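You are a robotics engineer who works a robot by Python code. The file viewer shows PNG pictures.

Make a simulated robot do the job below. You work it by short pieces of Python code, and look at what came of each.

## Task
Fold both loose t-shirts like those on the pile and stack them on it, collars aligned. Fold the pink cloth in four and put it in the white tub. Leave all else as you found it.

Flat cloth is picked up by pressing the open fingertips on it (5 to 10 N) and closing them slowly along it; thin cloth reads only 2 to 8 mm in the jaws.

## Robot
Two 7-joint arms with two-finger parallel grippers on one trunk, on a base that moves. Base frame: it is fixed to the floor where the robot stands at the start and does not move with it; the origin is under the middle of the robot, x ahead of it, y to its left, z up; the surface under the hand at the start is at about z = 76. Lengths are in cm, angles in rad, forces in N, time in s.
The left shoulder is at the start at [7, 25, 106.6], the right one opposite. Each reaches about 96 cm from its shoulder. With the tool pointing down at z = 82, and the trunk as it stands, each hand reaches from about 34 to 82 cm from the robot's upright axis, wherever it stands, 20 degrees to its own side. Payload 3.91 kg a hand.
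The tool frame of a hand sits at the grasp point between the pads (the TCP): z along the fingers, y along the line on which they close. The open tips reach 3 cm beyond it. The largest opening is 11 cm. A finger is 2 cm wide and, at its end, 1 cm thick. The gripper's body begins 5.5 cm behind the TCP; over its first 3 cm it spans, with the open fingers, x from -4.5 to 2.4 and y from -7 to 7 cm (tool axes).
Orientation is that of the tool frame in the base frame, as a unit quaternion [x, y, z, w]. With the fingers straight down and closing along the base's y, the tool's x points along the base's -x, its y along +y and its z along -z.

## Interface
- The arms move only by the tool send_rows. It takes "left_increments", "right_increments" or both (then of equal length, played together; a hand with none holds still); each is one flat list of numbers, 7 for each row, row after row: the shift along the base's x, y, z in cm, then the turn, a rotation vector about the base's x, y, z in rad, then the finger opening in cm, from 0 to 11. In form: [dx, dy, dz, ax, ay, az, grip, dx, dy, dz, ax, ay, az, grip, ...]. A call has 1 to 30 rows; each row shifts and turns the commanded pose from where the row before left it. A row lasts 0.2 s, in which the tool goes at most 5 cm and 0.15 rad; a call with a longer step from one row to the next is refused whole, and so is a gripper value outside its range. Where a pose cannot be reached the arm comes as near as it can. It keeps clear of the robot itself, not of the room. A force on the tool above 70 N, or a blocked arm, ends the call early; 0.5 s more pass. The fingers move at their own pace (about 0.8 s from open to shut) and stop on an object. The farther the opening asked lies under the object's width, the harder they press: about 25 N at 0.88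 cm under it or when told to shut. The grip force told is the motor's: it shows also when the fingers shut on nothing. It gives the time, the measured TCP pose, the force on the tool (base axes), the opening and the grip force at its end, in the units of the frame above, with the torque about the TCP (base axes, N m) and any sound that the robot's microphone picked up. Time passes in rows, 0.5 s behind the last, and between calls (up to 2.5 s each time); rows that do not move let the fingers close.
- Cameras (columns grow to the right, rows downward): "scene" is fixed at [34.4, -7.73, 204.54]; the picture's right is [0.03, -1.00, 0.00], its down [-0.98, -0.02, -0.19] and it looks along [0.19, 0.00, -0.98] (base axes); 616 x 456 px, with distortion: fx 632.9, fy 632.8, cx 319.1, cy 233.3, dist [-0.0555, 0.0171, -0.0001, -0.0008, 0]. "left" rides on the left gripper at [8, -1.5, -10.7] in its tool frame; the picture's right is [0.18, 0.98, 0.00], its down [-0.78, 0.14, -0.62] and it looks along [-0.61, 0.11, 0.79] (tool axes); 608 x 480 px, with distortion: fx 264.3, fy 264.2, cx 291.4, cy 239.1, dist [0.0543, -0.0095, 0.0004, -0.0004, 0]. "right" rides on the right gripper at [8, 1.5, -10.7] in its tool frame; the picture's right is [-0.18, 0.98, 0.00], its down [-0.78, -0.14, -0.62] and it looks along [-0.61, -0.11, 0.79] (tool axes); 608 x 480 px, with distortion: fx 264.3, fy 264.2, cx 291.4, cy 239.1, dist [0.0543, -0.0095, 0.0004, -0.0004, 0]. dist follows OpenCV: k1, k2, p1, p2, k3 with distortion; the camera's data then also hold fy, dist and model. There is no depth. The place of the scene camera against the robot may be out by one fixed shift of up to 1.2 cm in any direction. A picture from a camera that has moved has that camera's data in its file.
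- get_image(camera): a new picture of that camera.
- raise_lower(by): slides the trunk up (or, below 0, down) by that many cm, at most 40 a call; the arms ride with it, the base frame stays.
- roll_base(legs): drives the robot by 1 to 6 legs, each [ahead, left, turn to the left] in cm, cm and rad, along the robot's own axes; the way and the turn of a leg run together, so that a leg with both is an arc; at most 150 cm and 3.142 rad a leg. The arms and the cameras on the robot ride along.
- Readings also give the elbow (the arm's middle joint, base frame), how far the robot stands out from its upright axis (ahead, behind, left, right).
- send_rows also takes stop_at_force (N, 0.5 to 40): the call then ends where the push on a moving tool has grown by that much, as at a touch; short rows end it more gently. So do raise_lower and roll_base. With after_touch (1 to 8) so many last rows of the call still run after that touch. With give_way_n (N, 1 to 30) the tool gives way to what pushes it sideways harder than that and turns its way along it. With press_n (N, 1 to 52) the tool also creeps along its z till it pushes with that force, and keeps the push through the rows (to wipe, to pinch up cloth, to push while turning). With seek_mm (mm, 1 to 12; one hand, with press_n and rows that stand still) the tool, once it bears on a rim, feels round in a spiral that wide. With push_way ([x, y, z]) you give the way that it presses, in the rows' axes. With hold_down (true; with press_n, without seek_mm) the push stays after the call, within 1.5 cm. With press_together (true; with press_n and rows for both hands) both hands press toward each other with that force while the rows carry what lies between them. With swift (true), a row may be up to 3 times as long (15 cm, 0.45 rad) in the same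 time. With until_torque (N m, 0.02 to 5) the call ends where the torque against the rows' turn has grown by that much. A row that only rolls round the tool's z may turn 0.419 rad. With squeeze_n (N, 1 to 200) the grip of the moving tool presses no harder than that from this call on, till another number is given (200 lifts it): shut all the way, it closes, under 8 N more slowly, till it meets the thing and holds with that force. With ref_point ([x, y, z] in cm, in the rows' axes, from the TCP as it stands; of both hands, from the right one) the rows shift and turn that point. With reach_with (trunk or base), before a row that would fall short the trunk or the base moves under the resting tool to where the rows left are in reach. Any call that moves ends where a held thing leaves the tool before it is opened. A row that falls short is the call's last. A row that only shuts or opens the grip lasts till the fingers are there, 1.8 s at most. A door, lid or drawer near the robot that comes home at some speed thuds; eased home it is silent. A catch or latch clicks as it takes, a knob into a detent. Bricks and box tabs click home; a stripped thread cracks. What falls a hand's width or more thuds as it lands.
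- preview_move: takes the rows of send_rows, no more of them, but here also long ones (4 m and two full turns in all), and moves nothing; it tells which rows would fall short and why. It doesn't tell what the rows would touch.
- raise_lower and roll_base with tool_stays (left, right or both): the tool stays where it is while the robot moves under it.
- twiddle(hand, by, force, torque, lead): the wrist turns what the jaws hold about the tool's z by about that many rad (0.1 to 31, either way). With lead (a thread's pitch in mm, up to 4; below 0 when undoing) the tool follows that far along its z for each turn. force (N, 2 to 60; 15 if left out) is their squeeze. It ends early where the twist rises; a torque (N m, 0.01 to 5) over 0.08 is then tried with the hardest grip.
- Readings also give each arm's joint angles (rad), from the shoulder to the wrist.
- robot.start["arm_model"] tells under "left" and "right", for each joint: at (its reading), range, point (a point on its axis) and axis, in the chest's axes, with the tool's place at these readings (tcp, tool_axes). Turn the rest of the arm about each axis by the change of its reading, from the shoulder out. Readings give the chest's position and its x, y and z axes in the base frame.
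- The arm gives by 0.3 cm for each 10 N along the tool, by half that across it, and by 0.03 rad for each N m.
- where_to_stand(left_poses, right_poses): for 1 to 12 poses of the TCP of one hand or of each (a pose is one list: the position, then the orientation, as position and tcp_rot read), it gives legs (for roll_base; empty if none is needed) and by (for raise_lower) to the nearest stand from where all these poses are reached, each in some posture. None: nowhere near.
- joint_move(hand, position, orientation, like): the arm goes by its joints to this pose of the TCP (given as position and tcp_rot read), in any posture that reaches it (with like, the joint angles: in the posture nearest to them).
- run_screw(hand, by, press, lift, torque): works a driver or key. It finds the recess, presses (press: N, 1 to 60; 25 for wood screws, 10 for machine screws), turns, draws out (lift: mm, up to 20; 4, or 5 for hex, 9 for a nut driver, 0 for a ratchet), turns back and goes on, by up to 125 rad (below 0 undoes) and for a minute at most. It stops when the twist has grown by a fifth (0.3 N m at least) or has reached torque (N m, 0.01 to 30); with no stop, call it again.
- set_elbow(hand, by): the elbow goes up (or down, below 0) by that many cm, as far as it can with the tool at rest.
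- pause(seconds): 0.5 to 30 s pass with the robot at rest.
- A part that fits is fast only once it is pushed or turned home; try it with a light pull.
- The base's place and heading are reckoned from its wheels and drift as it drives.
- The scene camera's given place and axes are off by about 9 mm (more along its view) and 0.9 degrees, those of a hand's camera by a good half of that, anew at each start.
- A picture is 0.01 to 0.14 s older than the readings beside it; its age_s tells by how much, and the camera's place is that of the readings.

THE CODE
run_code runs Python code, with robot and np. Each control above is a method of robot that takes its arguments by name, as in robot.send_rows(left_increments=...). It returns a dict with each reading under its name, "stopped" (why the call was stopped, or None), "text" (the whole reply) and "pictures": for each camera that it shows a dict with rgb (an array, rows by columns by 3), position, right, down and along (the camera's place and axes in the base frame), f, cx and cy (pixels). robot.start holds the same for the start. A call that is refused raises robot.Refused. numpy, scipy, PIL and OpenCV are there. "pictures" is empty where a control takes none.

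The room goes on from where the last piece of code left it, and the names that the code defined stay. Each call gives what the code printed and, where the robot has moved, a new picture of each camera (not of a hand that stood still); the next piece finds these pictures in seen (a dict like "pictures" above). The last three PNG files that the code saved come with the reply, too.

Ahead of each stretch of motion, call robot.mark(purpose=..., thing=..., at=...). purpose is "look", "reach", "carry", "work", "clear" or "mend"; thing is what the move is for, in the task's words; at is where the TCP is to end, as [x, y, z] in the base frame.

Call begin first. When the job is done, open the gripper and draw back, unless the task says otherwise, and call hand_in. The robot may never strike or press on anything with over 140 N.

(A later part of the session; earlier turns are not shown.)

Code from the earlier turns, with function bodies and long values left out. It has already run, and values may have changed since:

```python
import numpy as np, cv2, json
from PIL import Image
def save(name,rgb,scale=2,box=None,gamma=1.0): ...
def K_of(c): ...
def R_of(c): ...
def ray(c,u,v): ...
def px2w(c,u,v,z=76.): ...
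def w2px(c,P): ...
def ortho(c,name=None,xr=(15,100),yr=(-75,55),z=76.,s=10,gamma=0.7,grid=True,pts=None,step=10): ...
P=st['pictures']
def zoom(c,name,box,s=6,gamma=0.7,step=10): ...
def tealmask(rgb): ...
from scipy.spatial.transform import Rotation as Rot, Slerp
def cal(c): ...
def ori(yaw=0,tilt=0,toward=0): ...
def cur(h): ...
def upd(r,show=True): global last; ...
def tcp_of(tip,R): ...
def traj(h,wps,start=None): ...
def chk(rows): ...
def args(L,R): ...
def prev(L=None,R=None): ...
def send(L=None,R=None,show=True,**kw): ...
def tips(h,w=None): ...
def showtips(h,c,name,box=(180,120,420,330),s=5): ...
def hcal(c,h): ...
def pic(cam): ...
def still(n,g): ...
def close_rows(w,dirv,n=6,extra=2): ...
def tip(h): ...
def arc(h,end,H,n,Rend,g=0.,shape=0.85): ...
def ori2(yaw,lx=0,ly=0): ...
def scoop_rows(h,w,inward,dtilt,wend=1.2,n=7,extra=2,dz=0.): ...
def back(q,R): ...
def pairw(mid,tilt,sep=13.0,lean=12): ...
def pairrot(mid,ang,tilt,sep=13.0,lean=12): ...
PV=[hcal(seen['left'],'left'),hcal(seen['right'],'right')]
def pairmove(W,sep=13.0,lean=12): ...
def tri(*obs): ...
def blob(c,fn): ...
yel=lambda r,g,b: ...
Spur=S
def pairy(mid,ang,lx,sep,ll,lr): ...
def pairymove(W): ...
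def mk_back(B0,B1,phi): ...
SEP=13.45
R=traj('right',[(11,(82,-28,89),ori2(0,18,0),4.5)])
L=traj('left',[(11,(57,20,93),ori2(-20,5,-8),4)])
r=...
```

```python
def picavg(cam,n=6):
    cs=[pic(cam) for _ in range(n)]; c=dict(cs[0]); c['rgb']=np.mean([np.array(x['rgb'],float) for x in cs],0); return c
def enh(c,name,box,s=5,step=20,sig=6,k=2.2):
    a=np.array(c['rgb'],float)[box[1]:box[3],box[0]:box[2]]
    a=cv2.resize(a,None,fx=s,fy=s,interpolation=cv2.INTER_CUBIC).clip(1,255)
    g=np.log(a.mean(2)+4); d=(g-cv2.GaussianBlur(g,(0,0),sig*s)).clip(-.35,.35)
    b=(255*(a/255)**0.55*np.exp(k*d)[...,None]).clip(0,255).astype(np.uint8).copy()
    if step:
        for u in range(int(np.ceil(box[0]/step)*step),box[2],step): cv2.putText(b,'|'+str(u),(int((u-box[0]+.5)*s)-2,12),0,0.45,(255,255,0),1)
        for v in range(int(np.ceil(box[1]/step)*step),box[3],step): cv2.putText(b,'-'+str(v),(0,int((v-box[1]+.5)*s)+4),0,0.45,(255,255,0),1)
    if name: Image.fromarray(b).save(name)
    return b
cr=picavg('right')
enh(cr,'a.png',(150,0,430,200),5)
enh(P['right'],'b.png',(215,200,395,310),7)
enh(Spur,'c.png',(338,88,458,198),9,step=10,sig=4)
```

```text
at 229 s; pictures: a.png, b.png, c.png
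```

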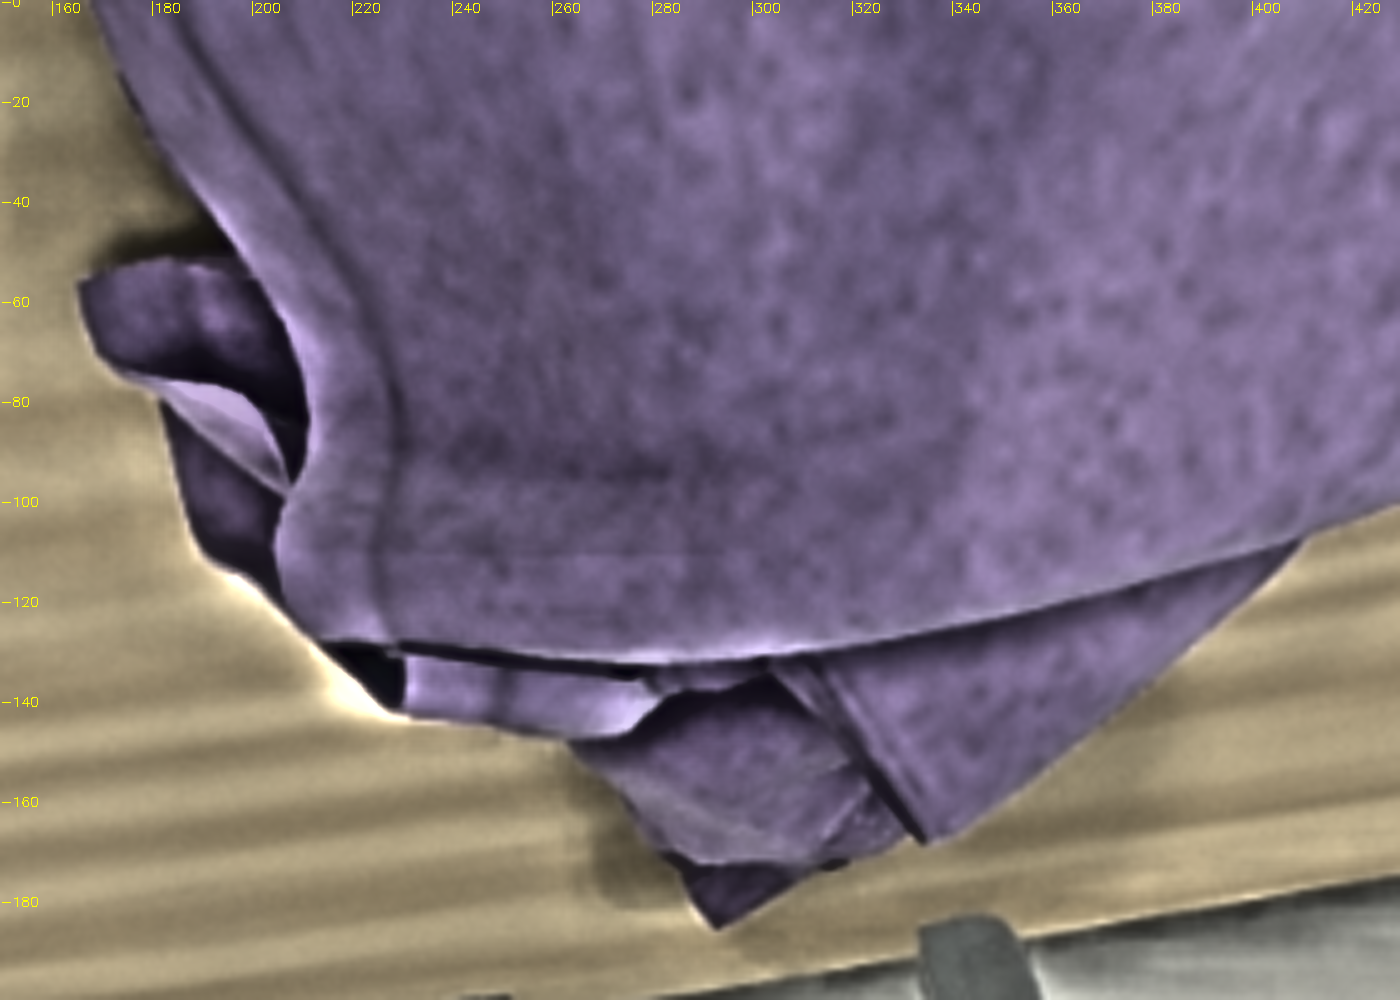

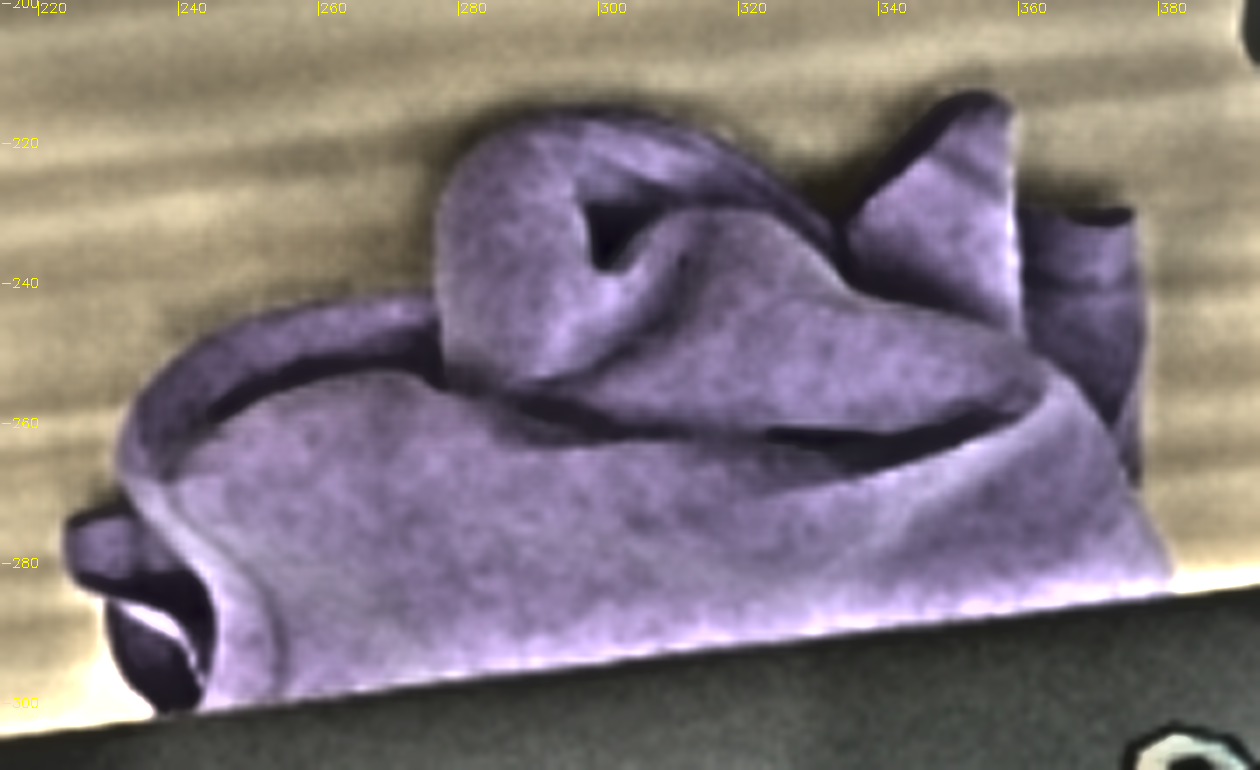

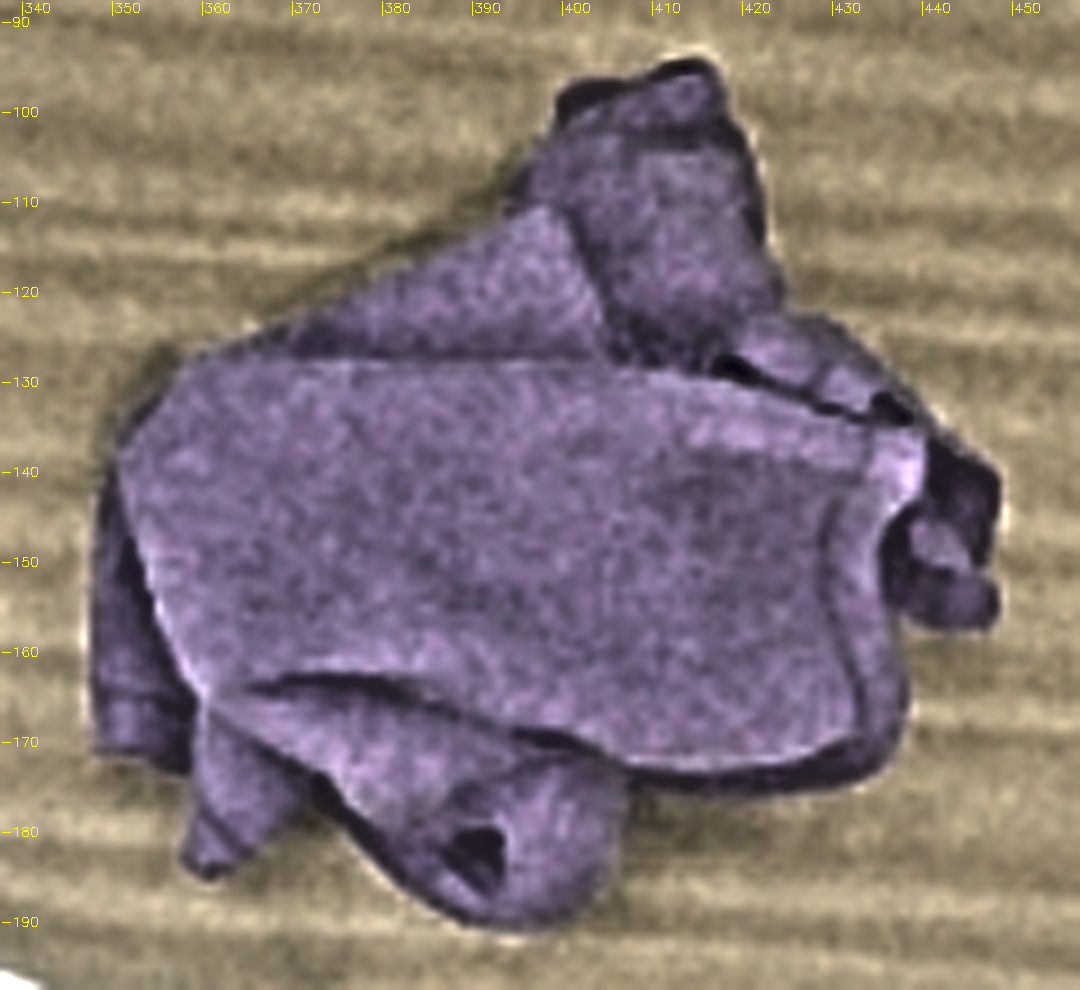

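```python
R0=hcal(P['right'],'right')
print('near tip',tri((Spur,360,184),(R0,355,213),(PV[0],338,138),(PV[1],236,119)))
print('near flat corner',tri((Spur,348,170),(R0,376,230),(PV[0],350,115),(PV[1],243,142)))
print('far tip',tri((Spur,415,94),(cr,293,185),(PV[0],490,118)))
print('far cuff left',tri((Spur,400,98),(PV[0],484,100)))
print('far cuff line R',tri((Spur,419,103),(cr,287,172)))
print('side seam pt',tri((Spur,398,111),(cr,335,168),(PV[0],473,135)))
print('hem far',tri((Spur,440,137),(cr,211,126),(PV[0],428,192)))
```

```text
near tip (array([ 71.5, -17. ,  75.9]), [0.08, 0.15, 0.03, 0.19])
near flat corner (array([ 74.2, -14.6,  76.2]), [0.24, 0.05, 0.05, 0.21])
far tip (array([ 91.6, -28.6,  77.3]), [0.41, 0.37, 0.19])
far cuff left (array([ 90.8, -25. ,  76.9]), [0.24, 0.24])
far cuff line R (array([ 89.4, -29.2,  77.4]), [0.11, 0.11])
side seam pt (array([ 86.2, -24.4,  81.8]), [0.6, 0.29, 0.63])
hem far (array([ 80.3, -33. ,  81.5]), [0.3, 0.34, 0.29])
at 229 s; pictures: none, as the robot has not moved
```

```python
R=traj('right',[(7,(88.5,-27.6,86),ori(0,25,0),5.5),(8,(90.0,-27.6,80.5),ori(0,25,0),5.5)])
L=traj('left',[(10,(68,-11,85),ori(-15,32,-15),4),(5,(72.6,-17.3,80),ori(-15,35,-15),4)])
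r=prev(L,R)
if 'every row is in reach' in r['text']:
    robot.mark(purpose="reach",thing="purple t-shirt, both cuffs",at=[88.8,-27.6,79.3])
    r=send(L,R)
    cl,cr=pic('left'),pic('right')
    a=ortho(cl,None,s=36,xr=(66,82),yr=(-26,-9),z=76.6,step=2,gamma=.45);b=ortho(cr,None,s=36,xr=(80,96),yr=(-36,-19),z=77,step=2,gamma=.5)
    Image.fromarray(np.hstack([a,b])).save('o.png')
```

```text
[(np.float64(4.4), np.float64(0.046), 15), (np.float64(1.26), np.float64(0.018), 15)]
every row is in reach
t 232.9 stopped: None
  left tcp [ 71.02 -16.86  82.37] tip [ 72.69 -17.3   79.92] F [-0.3, -0.3, -0.3] w 3.89 gf 0.1 elb [46.79, 16.9, 114.0]
  right tcp [ 88.78 -27.62  83.18] tip [ 90.05 -27.63  80.46] F [-0.1, 0.5, -0.9] w 5.52 gf 0.1 elb [46.12, -34.99, 113.19]
at 233 s; pictures: scene, right, left, o.png
```

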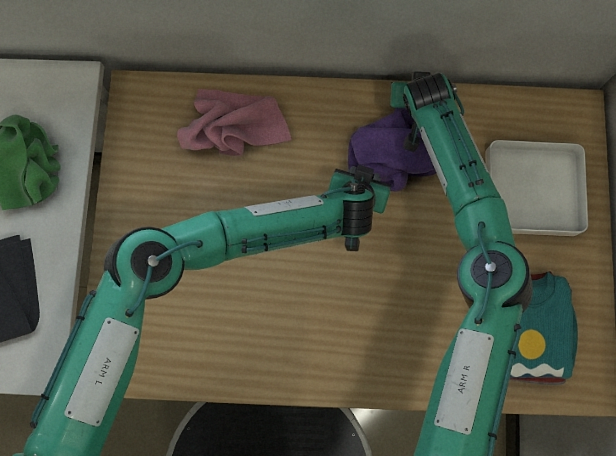

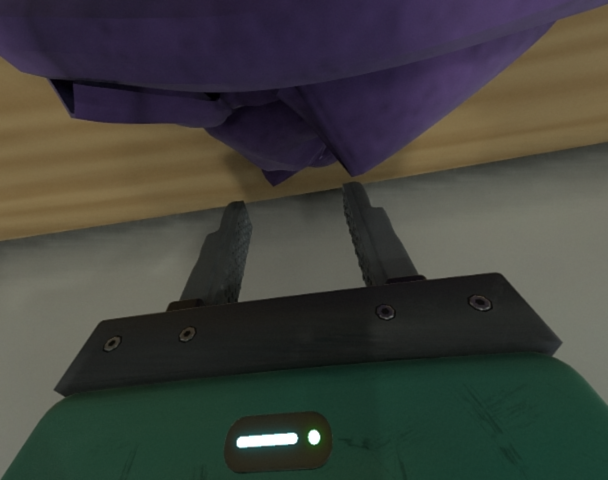

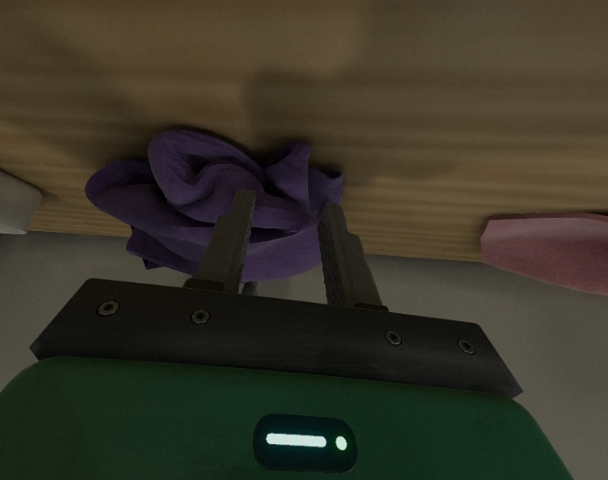

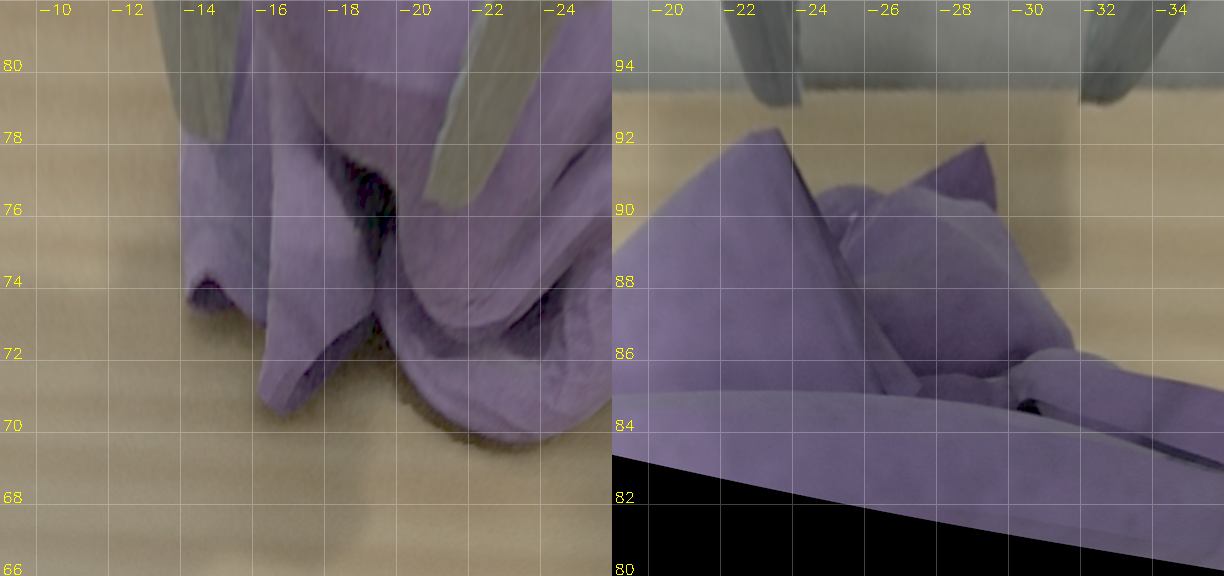

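```python
L=traj('left',[(4,(72.2,-17.4,77.3),None,4)]);R=traj('right',[(4,(90.0,-27.6,77.2),None,5.5)])
send(L,R,show=False)
robot.mark(purpose="work",thing="purple t-shirt, pinch both cuffs",at=[89,-27.6,79.2])
r=send(np.vstack([still(5,4),close_rows(4,(0,0,0))]),np.vstack([still(5,5.5),close_rows(5.5,(0,0,0))]),press_n=5)
cl,cr=pic('left'),pic('right')
Image.fromarray(np.hstack([zoom(cl,None,(170,80,410,300),3,step=0,gamma=.45),zoom(cr,None,(170,80,410,300),3,step=0,gamma=.55)])).save('z.png')
```

```text
t 243.1 stopped: None
  left tcp [ 71.16 -17.17  78.83] tip [ 72.82 -17.61  76.37] F [-2.0, -0.2, 3.9] w 0.34 gf 24.7 elb [45.9, 16.22, 110.1]
  right tcp [ 89.24 -27.66  79.09] tip [ 90.52 -27.67  76.38] F [-2.1, 0.3, 5.4] w 0.62 gf 5.1 elb [46.32, -31.71, 109.3]
at 243 s; pictures: scene, right, left, z.png
```

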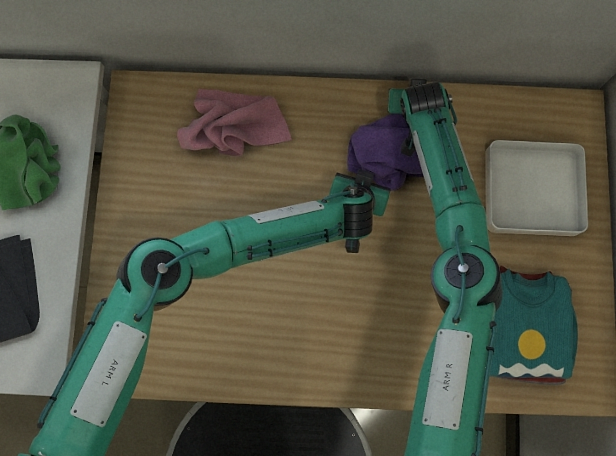

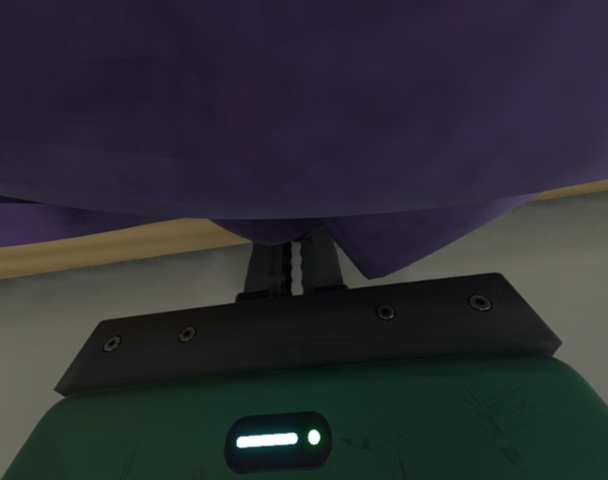

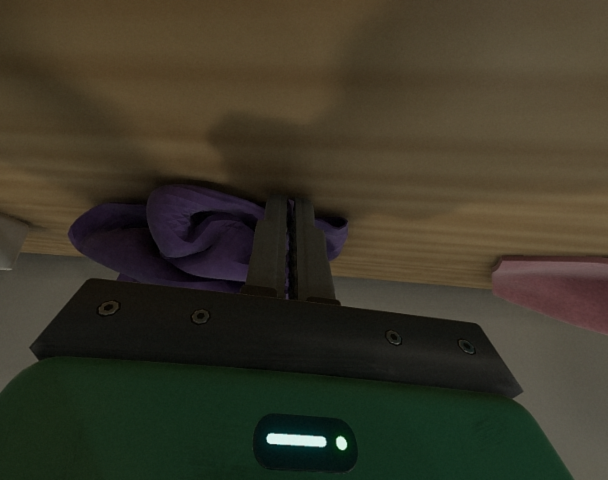

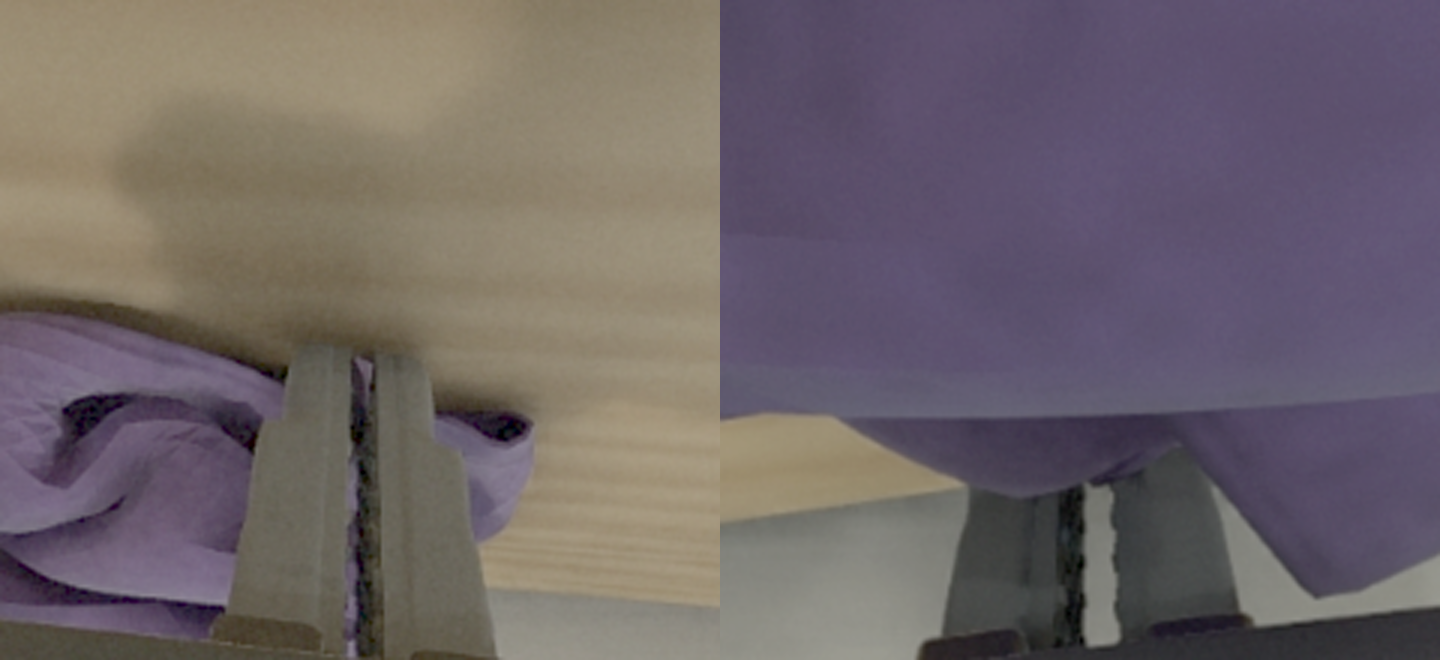

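```python
L=traj('left',[(7,(68,-9,93),ori(-10,25,-15),0),(7,(62,8,110),ori(0,10,-20),0),(6,(60,18,117),ori2(0,0,-12),0)])
R=traj('right',[(7,(82,-26,93),ori(0,25,0),0),(7,(68,-20,110),ori(0,12,10),0),(6,(60,-15,117),ori2(0,0,12),0)])
r=prev(L,R)
if 'every row is in reach' in r['text']:
    robot.mark(purpose="work",thing="purple t-shirt, lift and open it out",at=[60,-16,120])
    r=send(L,R)
    S=pic('scene');zoom(S,'zs.png',(130,100,440,330),4,gamma=.5,step=0)
    cl,cr=pic('left'),pic('right')
    Image.fromarray(np.hstack([zoom(cl,None,(0,0,400,300),2,step=0,gamma=.45),zoom(cr,None,(208,0,608,300),2,step=0,gamma=.55)])).save('z.png')
```

```text
[(np.float64(3.91), np.float64(0.045), 20), (np.float64(3.55), np.float64(0.045), 20)]
every row is in reach
t 247.7 stopped: None
  left tcp [ 59.96  18.21 119.93] tip [ 59.97  17.54 117.01] F [-2.1, -19.1, 0.3] w 0.41 gf 25.2 elb [38.3, 51.69, 129.7]
  right tcp [ 59.86 -14.98 119.81] tip [ 59.86 -14.34 116.88] F [1.4, 19.6, -1.3] w 0.65 gf 20.1 elb [35.71, -47.31, 134.48]
at 250 s; pictures: scene, right, left, zs.png, z.png
```

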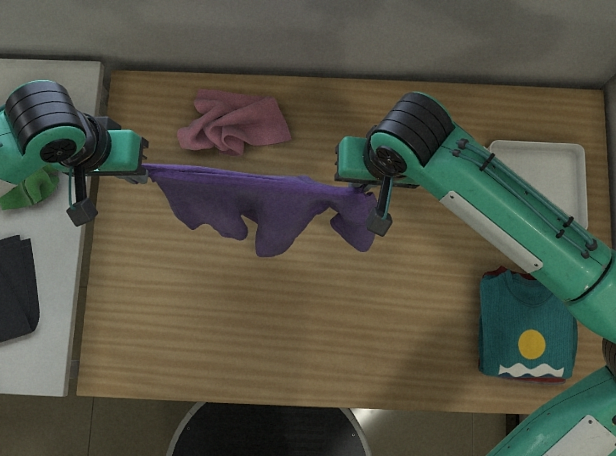

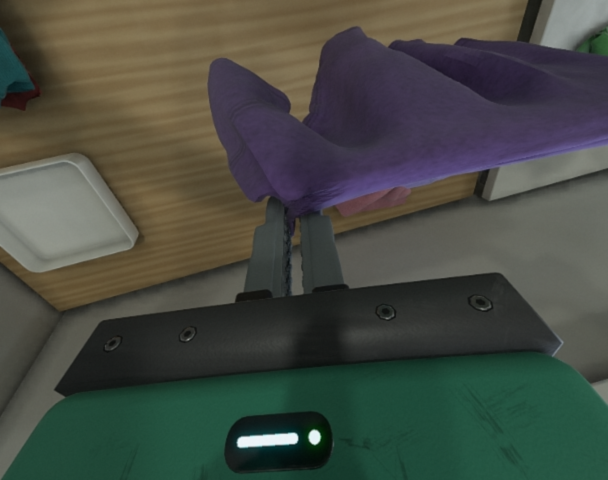

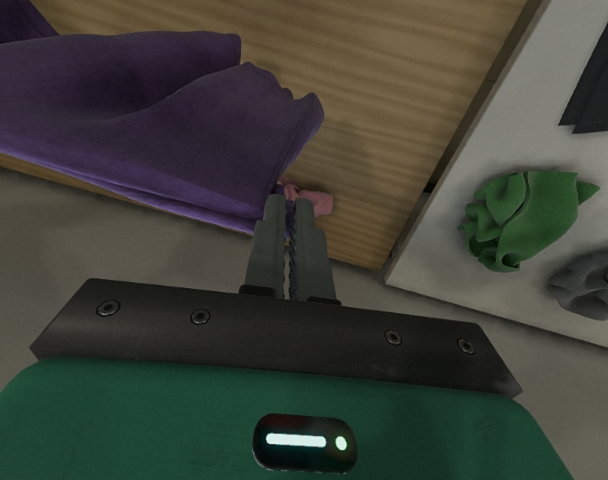

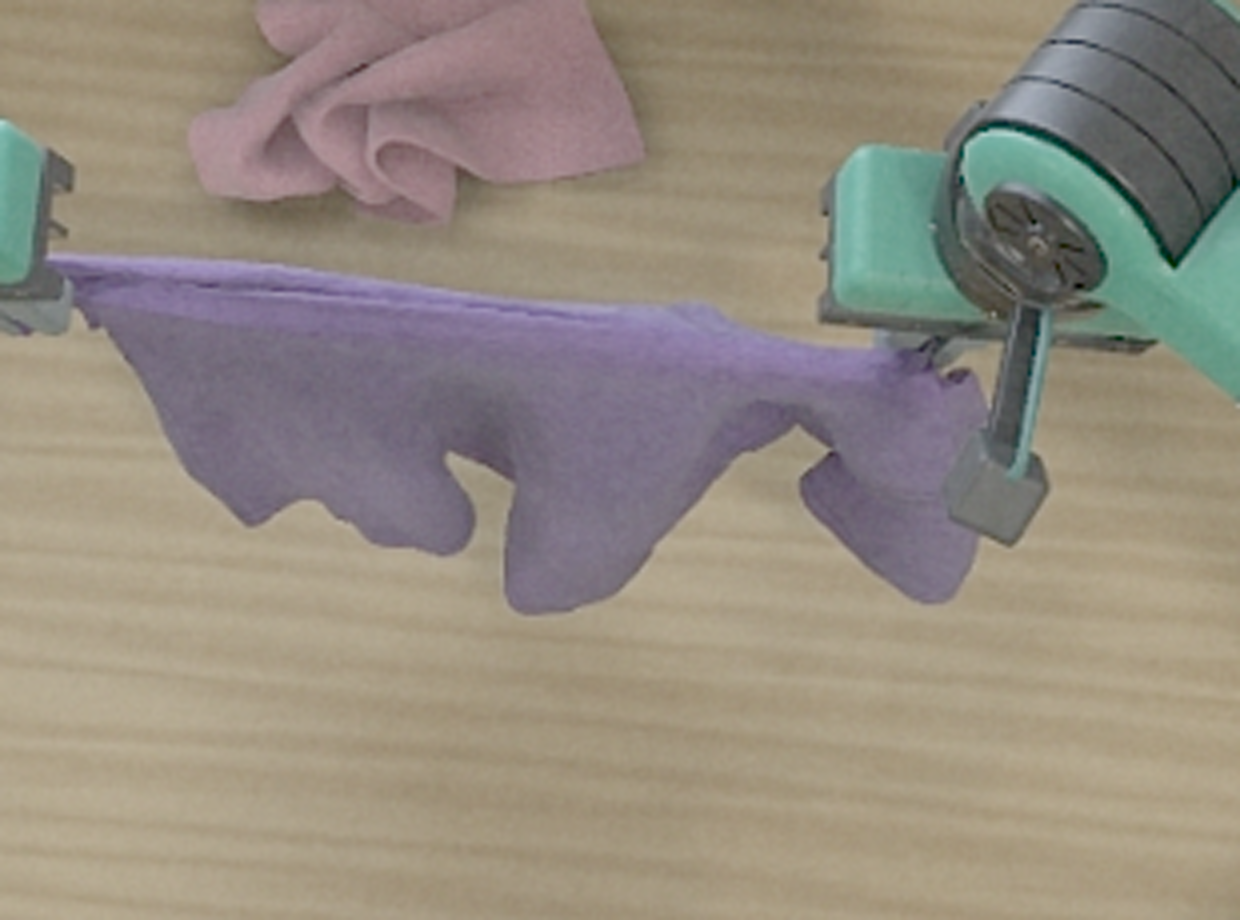

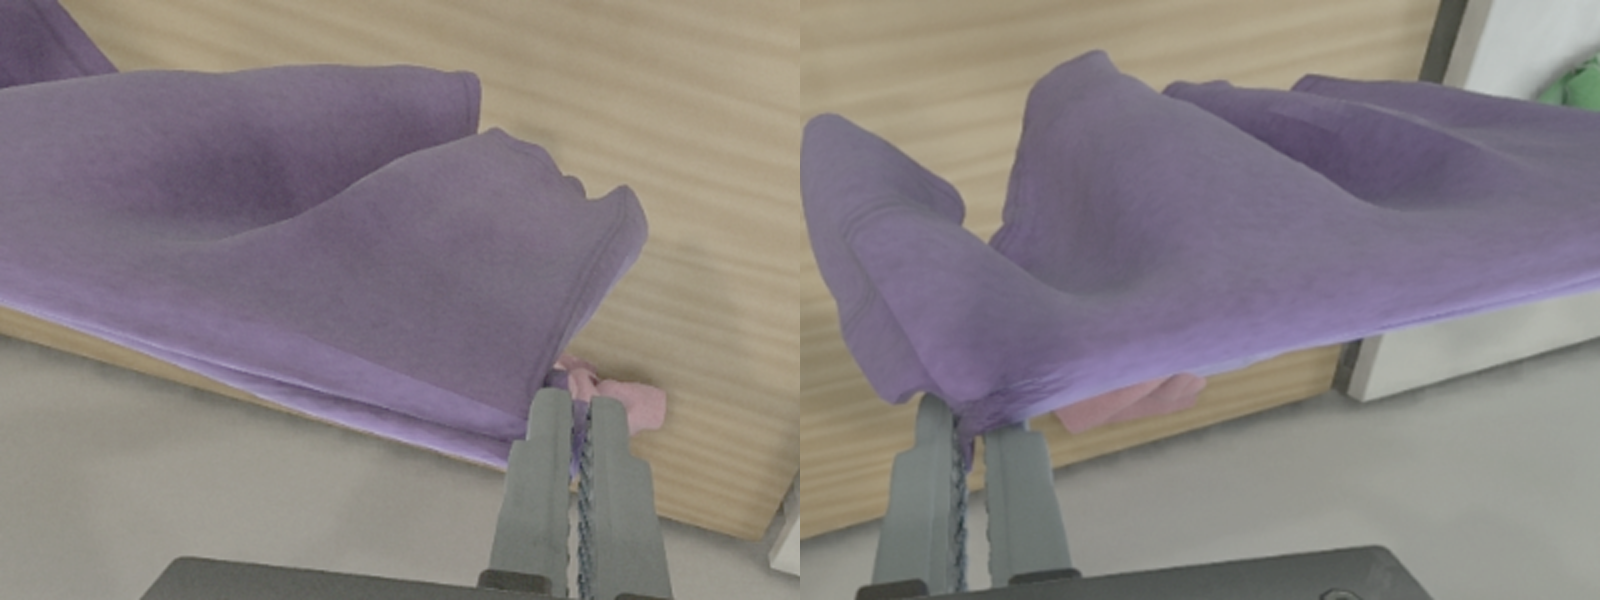

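```python
L=traj('left',[(3,(60,15.3,117),None,0)]);R=traj('right',[(3,(60,-12.2,117),None,0)])
r=send(L,R)
cl,cr,S=picavg('left',4),picavg('right',4),picavg('scene',4)
enh(cl,'a.png',(0,0,400,270),3.6,k=1.8);enh(cr,'b.png',(190,0,608,250),3.5,k=1.8);enh(S,'c.png',(140,150,390,275),5.6,k=1.8,sig=4)
```

```text
t 254.6 stopped: None
  left tcp [ 60.06  16.44 119.84] tip [ 60.06  15.81 116.91] F [-0.6, -4.6, 0.0] w 0.34 gf 25.4 elb [39.1, 50.3, 130.31]
  right tcp [ 59.97 -13.21 119.9 ] tip [ 59.96 -12.59 116.96] F [0.7, 5.3, -1.1] w 0.46 gf 15.4 elb [36.5, -45.89, 135.09]
at 256 s; pictures: scene, right, left, a.png, b.png, c.png
```

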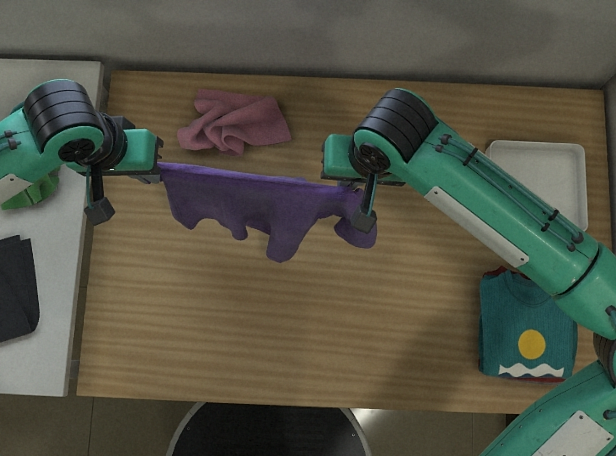

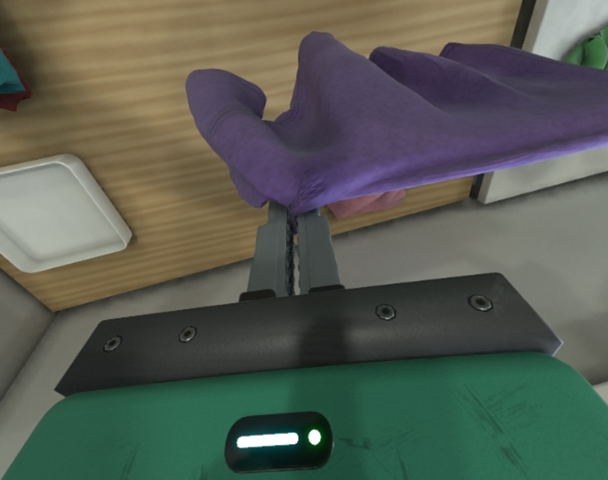

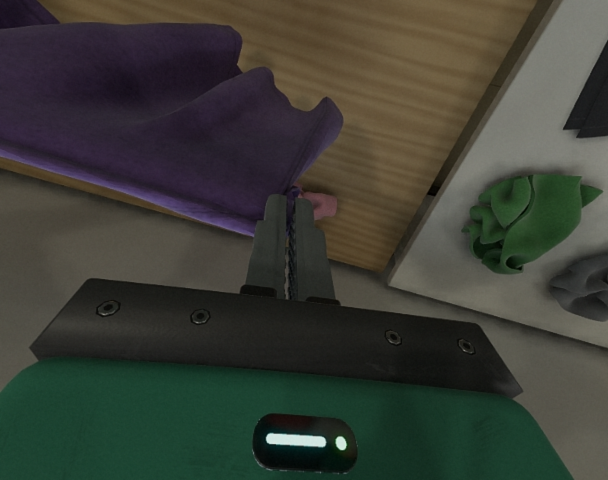

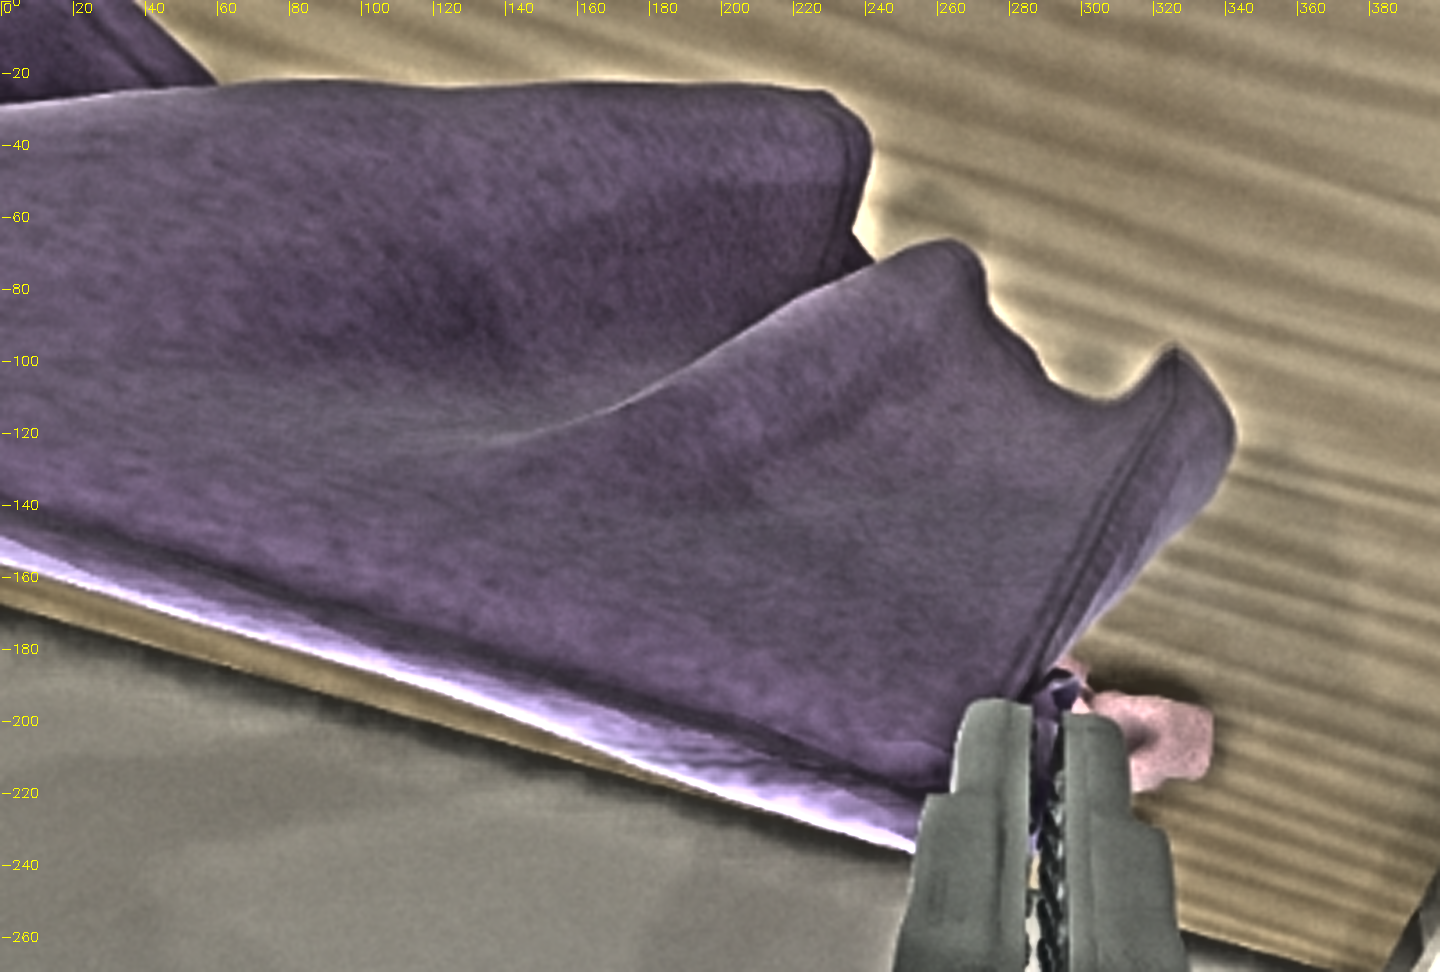

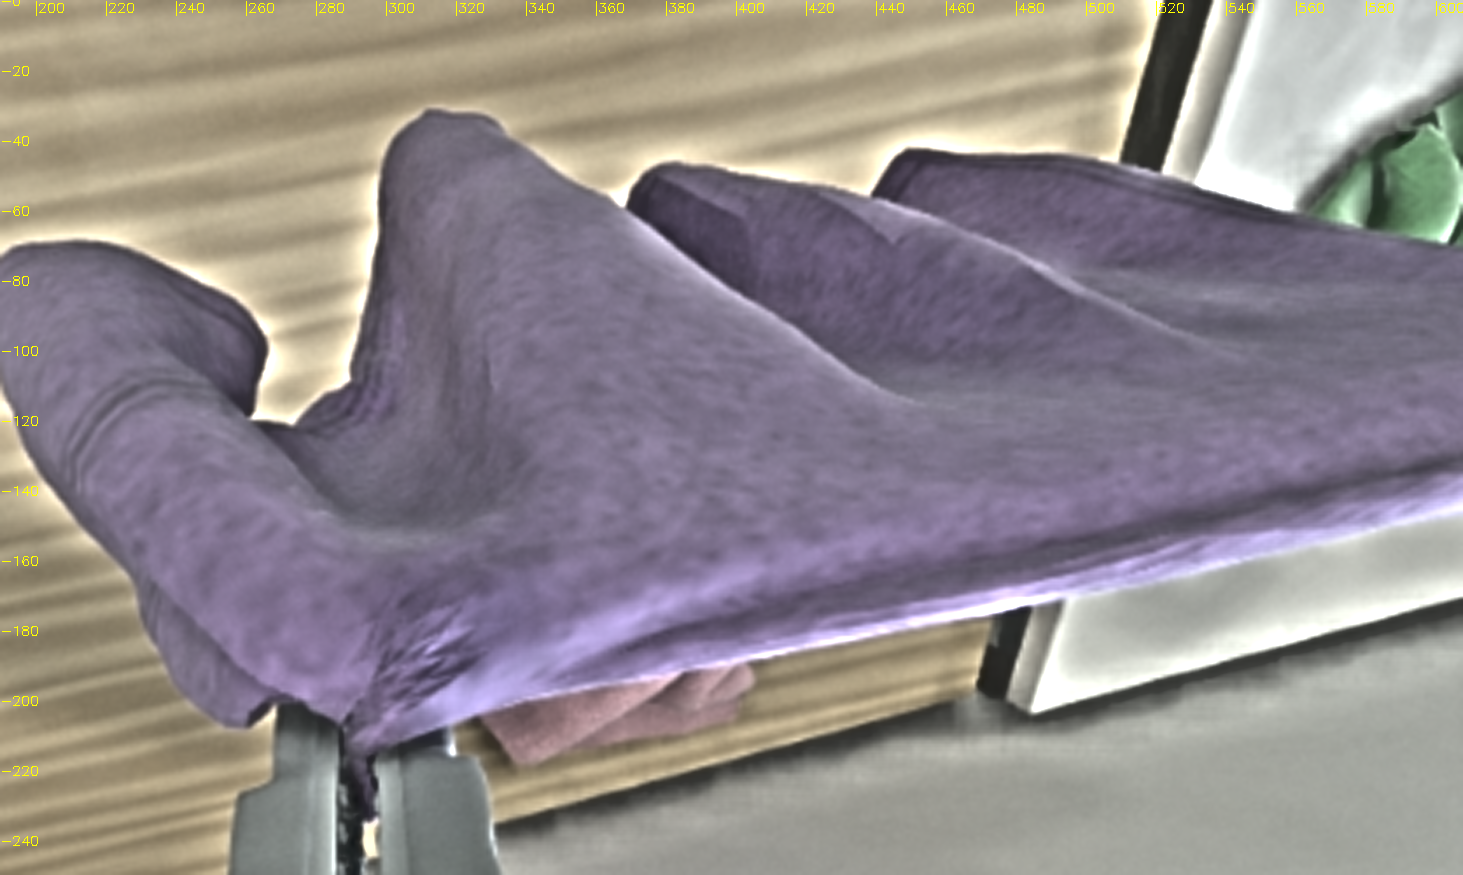

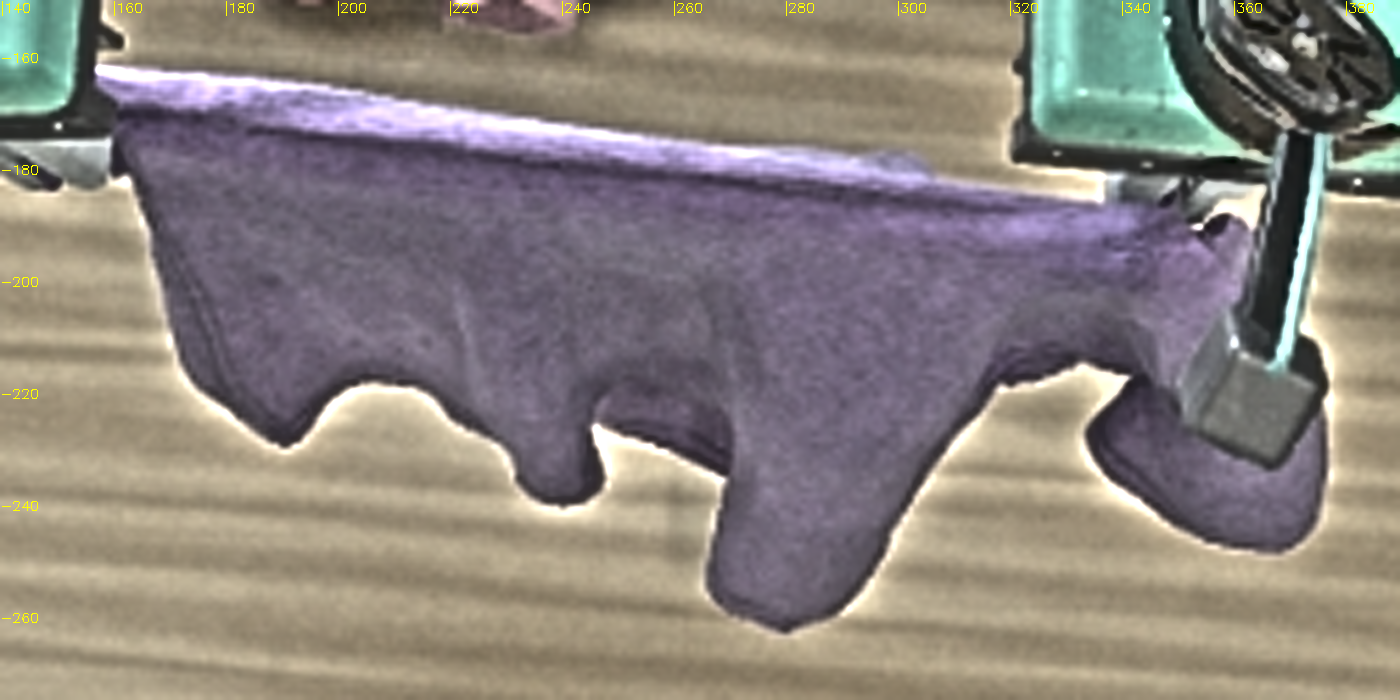

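```python
L=traj('left',[(7,(74,17,106),ori2(0,18,-20),0),(4,(67,17,97),ori2(0,18,-18),0),(6,(56,17,86),ori2(0,18,-15),0),(7,(46.5,17,78.6),ori2(0,18,-12),0)])
R=traj('right',[(7,(74,-5,121.5),ori2(0,25,5),0),(4,(67,-5,112.5),ori2(0,25,5),0),(6,(50,-5,96),ori2(0,15,8),0),(7,(31.5,-5,79.5),ori2(0,5,10),0)])
pl=tip('left');pr=tip('right')
def seps(L,R):
    out=[];pl,Rl=cur('left');pr,Rr=cur('right')
    for a,b in zip(L,R):
        pl=pl+a[:3];pr=pr+b[:3];Rl=Rot.from_rotvec(a[3:6])*Rl;Rr=Rot.from_rotvec(b[3:6])*Rr
        out.append(round(float(np.linalg.norm(pl+3*Rl.apply([0,0,1])-pr-3*Rr.apply([0,0,1]))),1))
    return out
print(seps(L,R))
r=prev(L,R)
if 'every row is in reach' in r['text']:
    robot.mark(purpose="work",thing="purple t-shirt, lay it out",at=[31.3,-5.5,82.4])
    r=send(L,R)
    S=picavg('scene',3);ortho(S,'o_s.png',s=14,xr=(20,90),yr=(-35,40),step=5,z=76.6,gamma=.5)
```

```text
[27.1, 26.2, 25.6, 25.4, 25.5, 26.0, 26.9, 27.6, 27.6, 27.3, 26.9, 26.6, 26.2, 25.8, 25.5, 25.1, 24.9, 24.8, 24.7, 24.8, 25.1, 25.4, 26.0, 26.6]
[(np.float64(4.05), np.float64(0.049), 24), (np.float64(4.54), np.float64(0.065), 24)]
every row is in reach
t 261.0 stopped: None
  left tcp [45.43 17.59 81.29] tip [46.34 16.96 78.5 ] F [-3.9, -4.2, -0.4] w 0.34 gf 25.4 elb [34.8, 56.52, 110.69]
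  right tcp [31.4  -5.5  82.43] tip [31.67 -4.96 79.49] F [4.3, 4.8, -1.3] w 0.38 gf 25.0 elb [45.1, -38.72, 116.69]
code2:22: RuntimeWarning: invalid value encountered in sqrt
  a=(255*(a/255.)**gamma).astype(np.uint8).copy()
code2:22: RuntimeWarning: invalid value encountered in cast
  a=(255*(a/255.)**gamma).astype(np.uint8).copy()
at 263 s; pictures: scene, right, left, o_s.png
```

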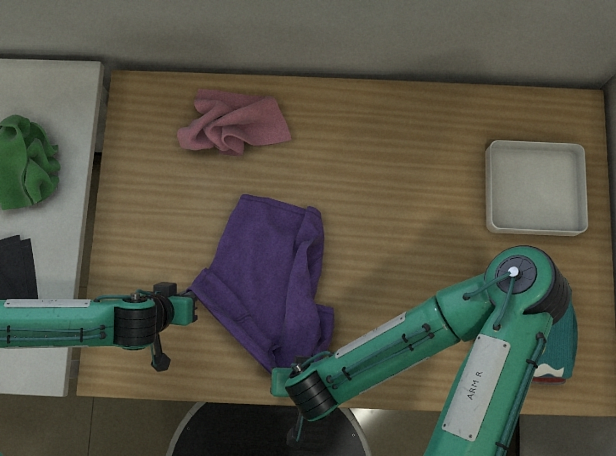

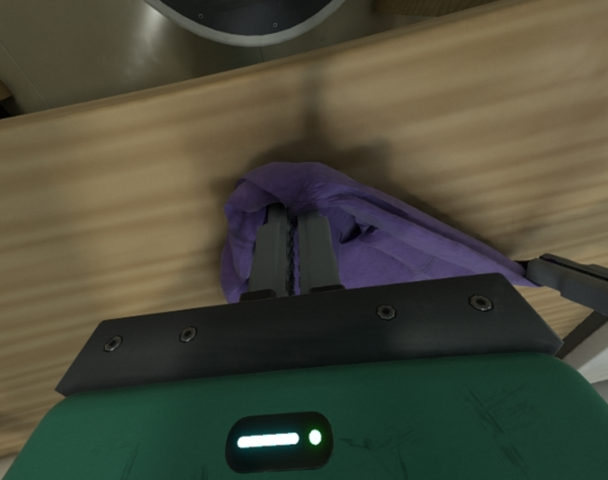

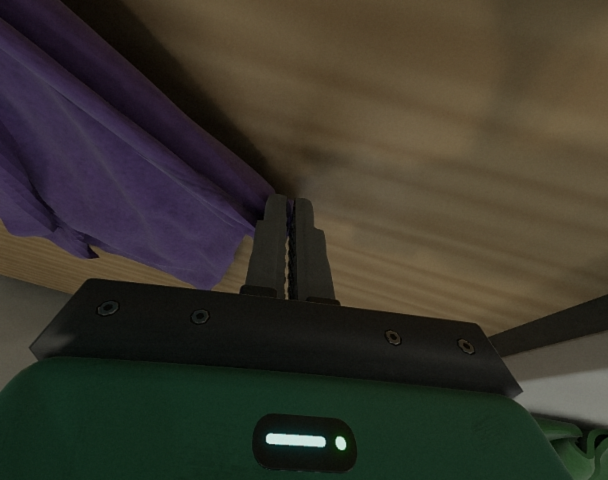

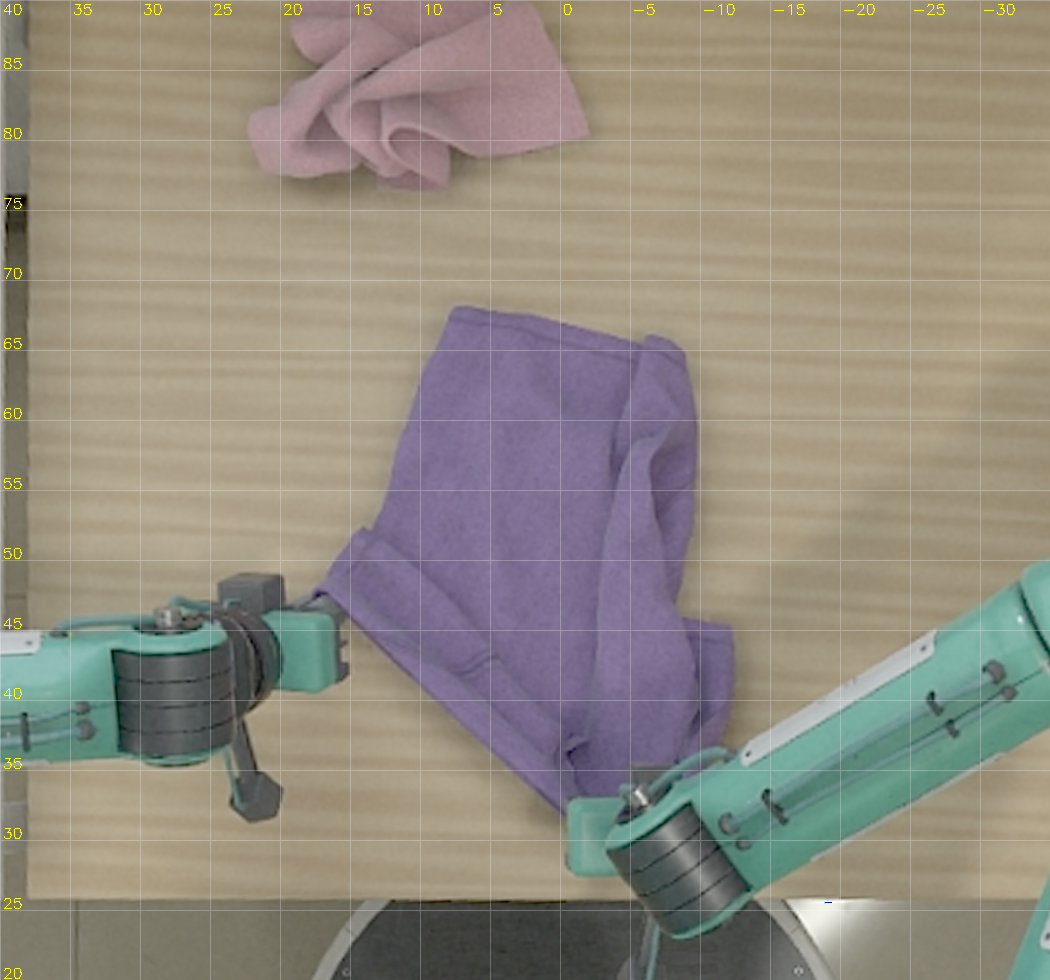

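```python
cl,cr,S=picavg('left',4),picavg('right',4),picavg('scene',6)
enh(cl,'a.png',(0,0,300,300),3.6,k=1.8);enh(cr,'b.png',(205,145,545,310),4.4,k=1.8);enh(S,'c.png',(180,185,345,385),5.6,k=2.5,sig=4,step=10)
```

```text
at 266 s; pictures: a.png, b.png, c.png
```

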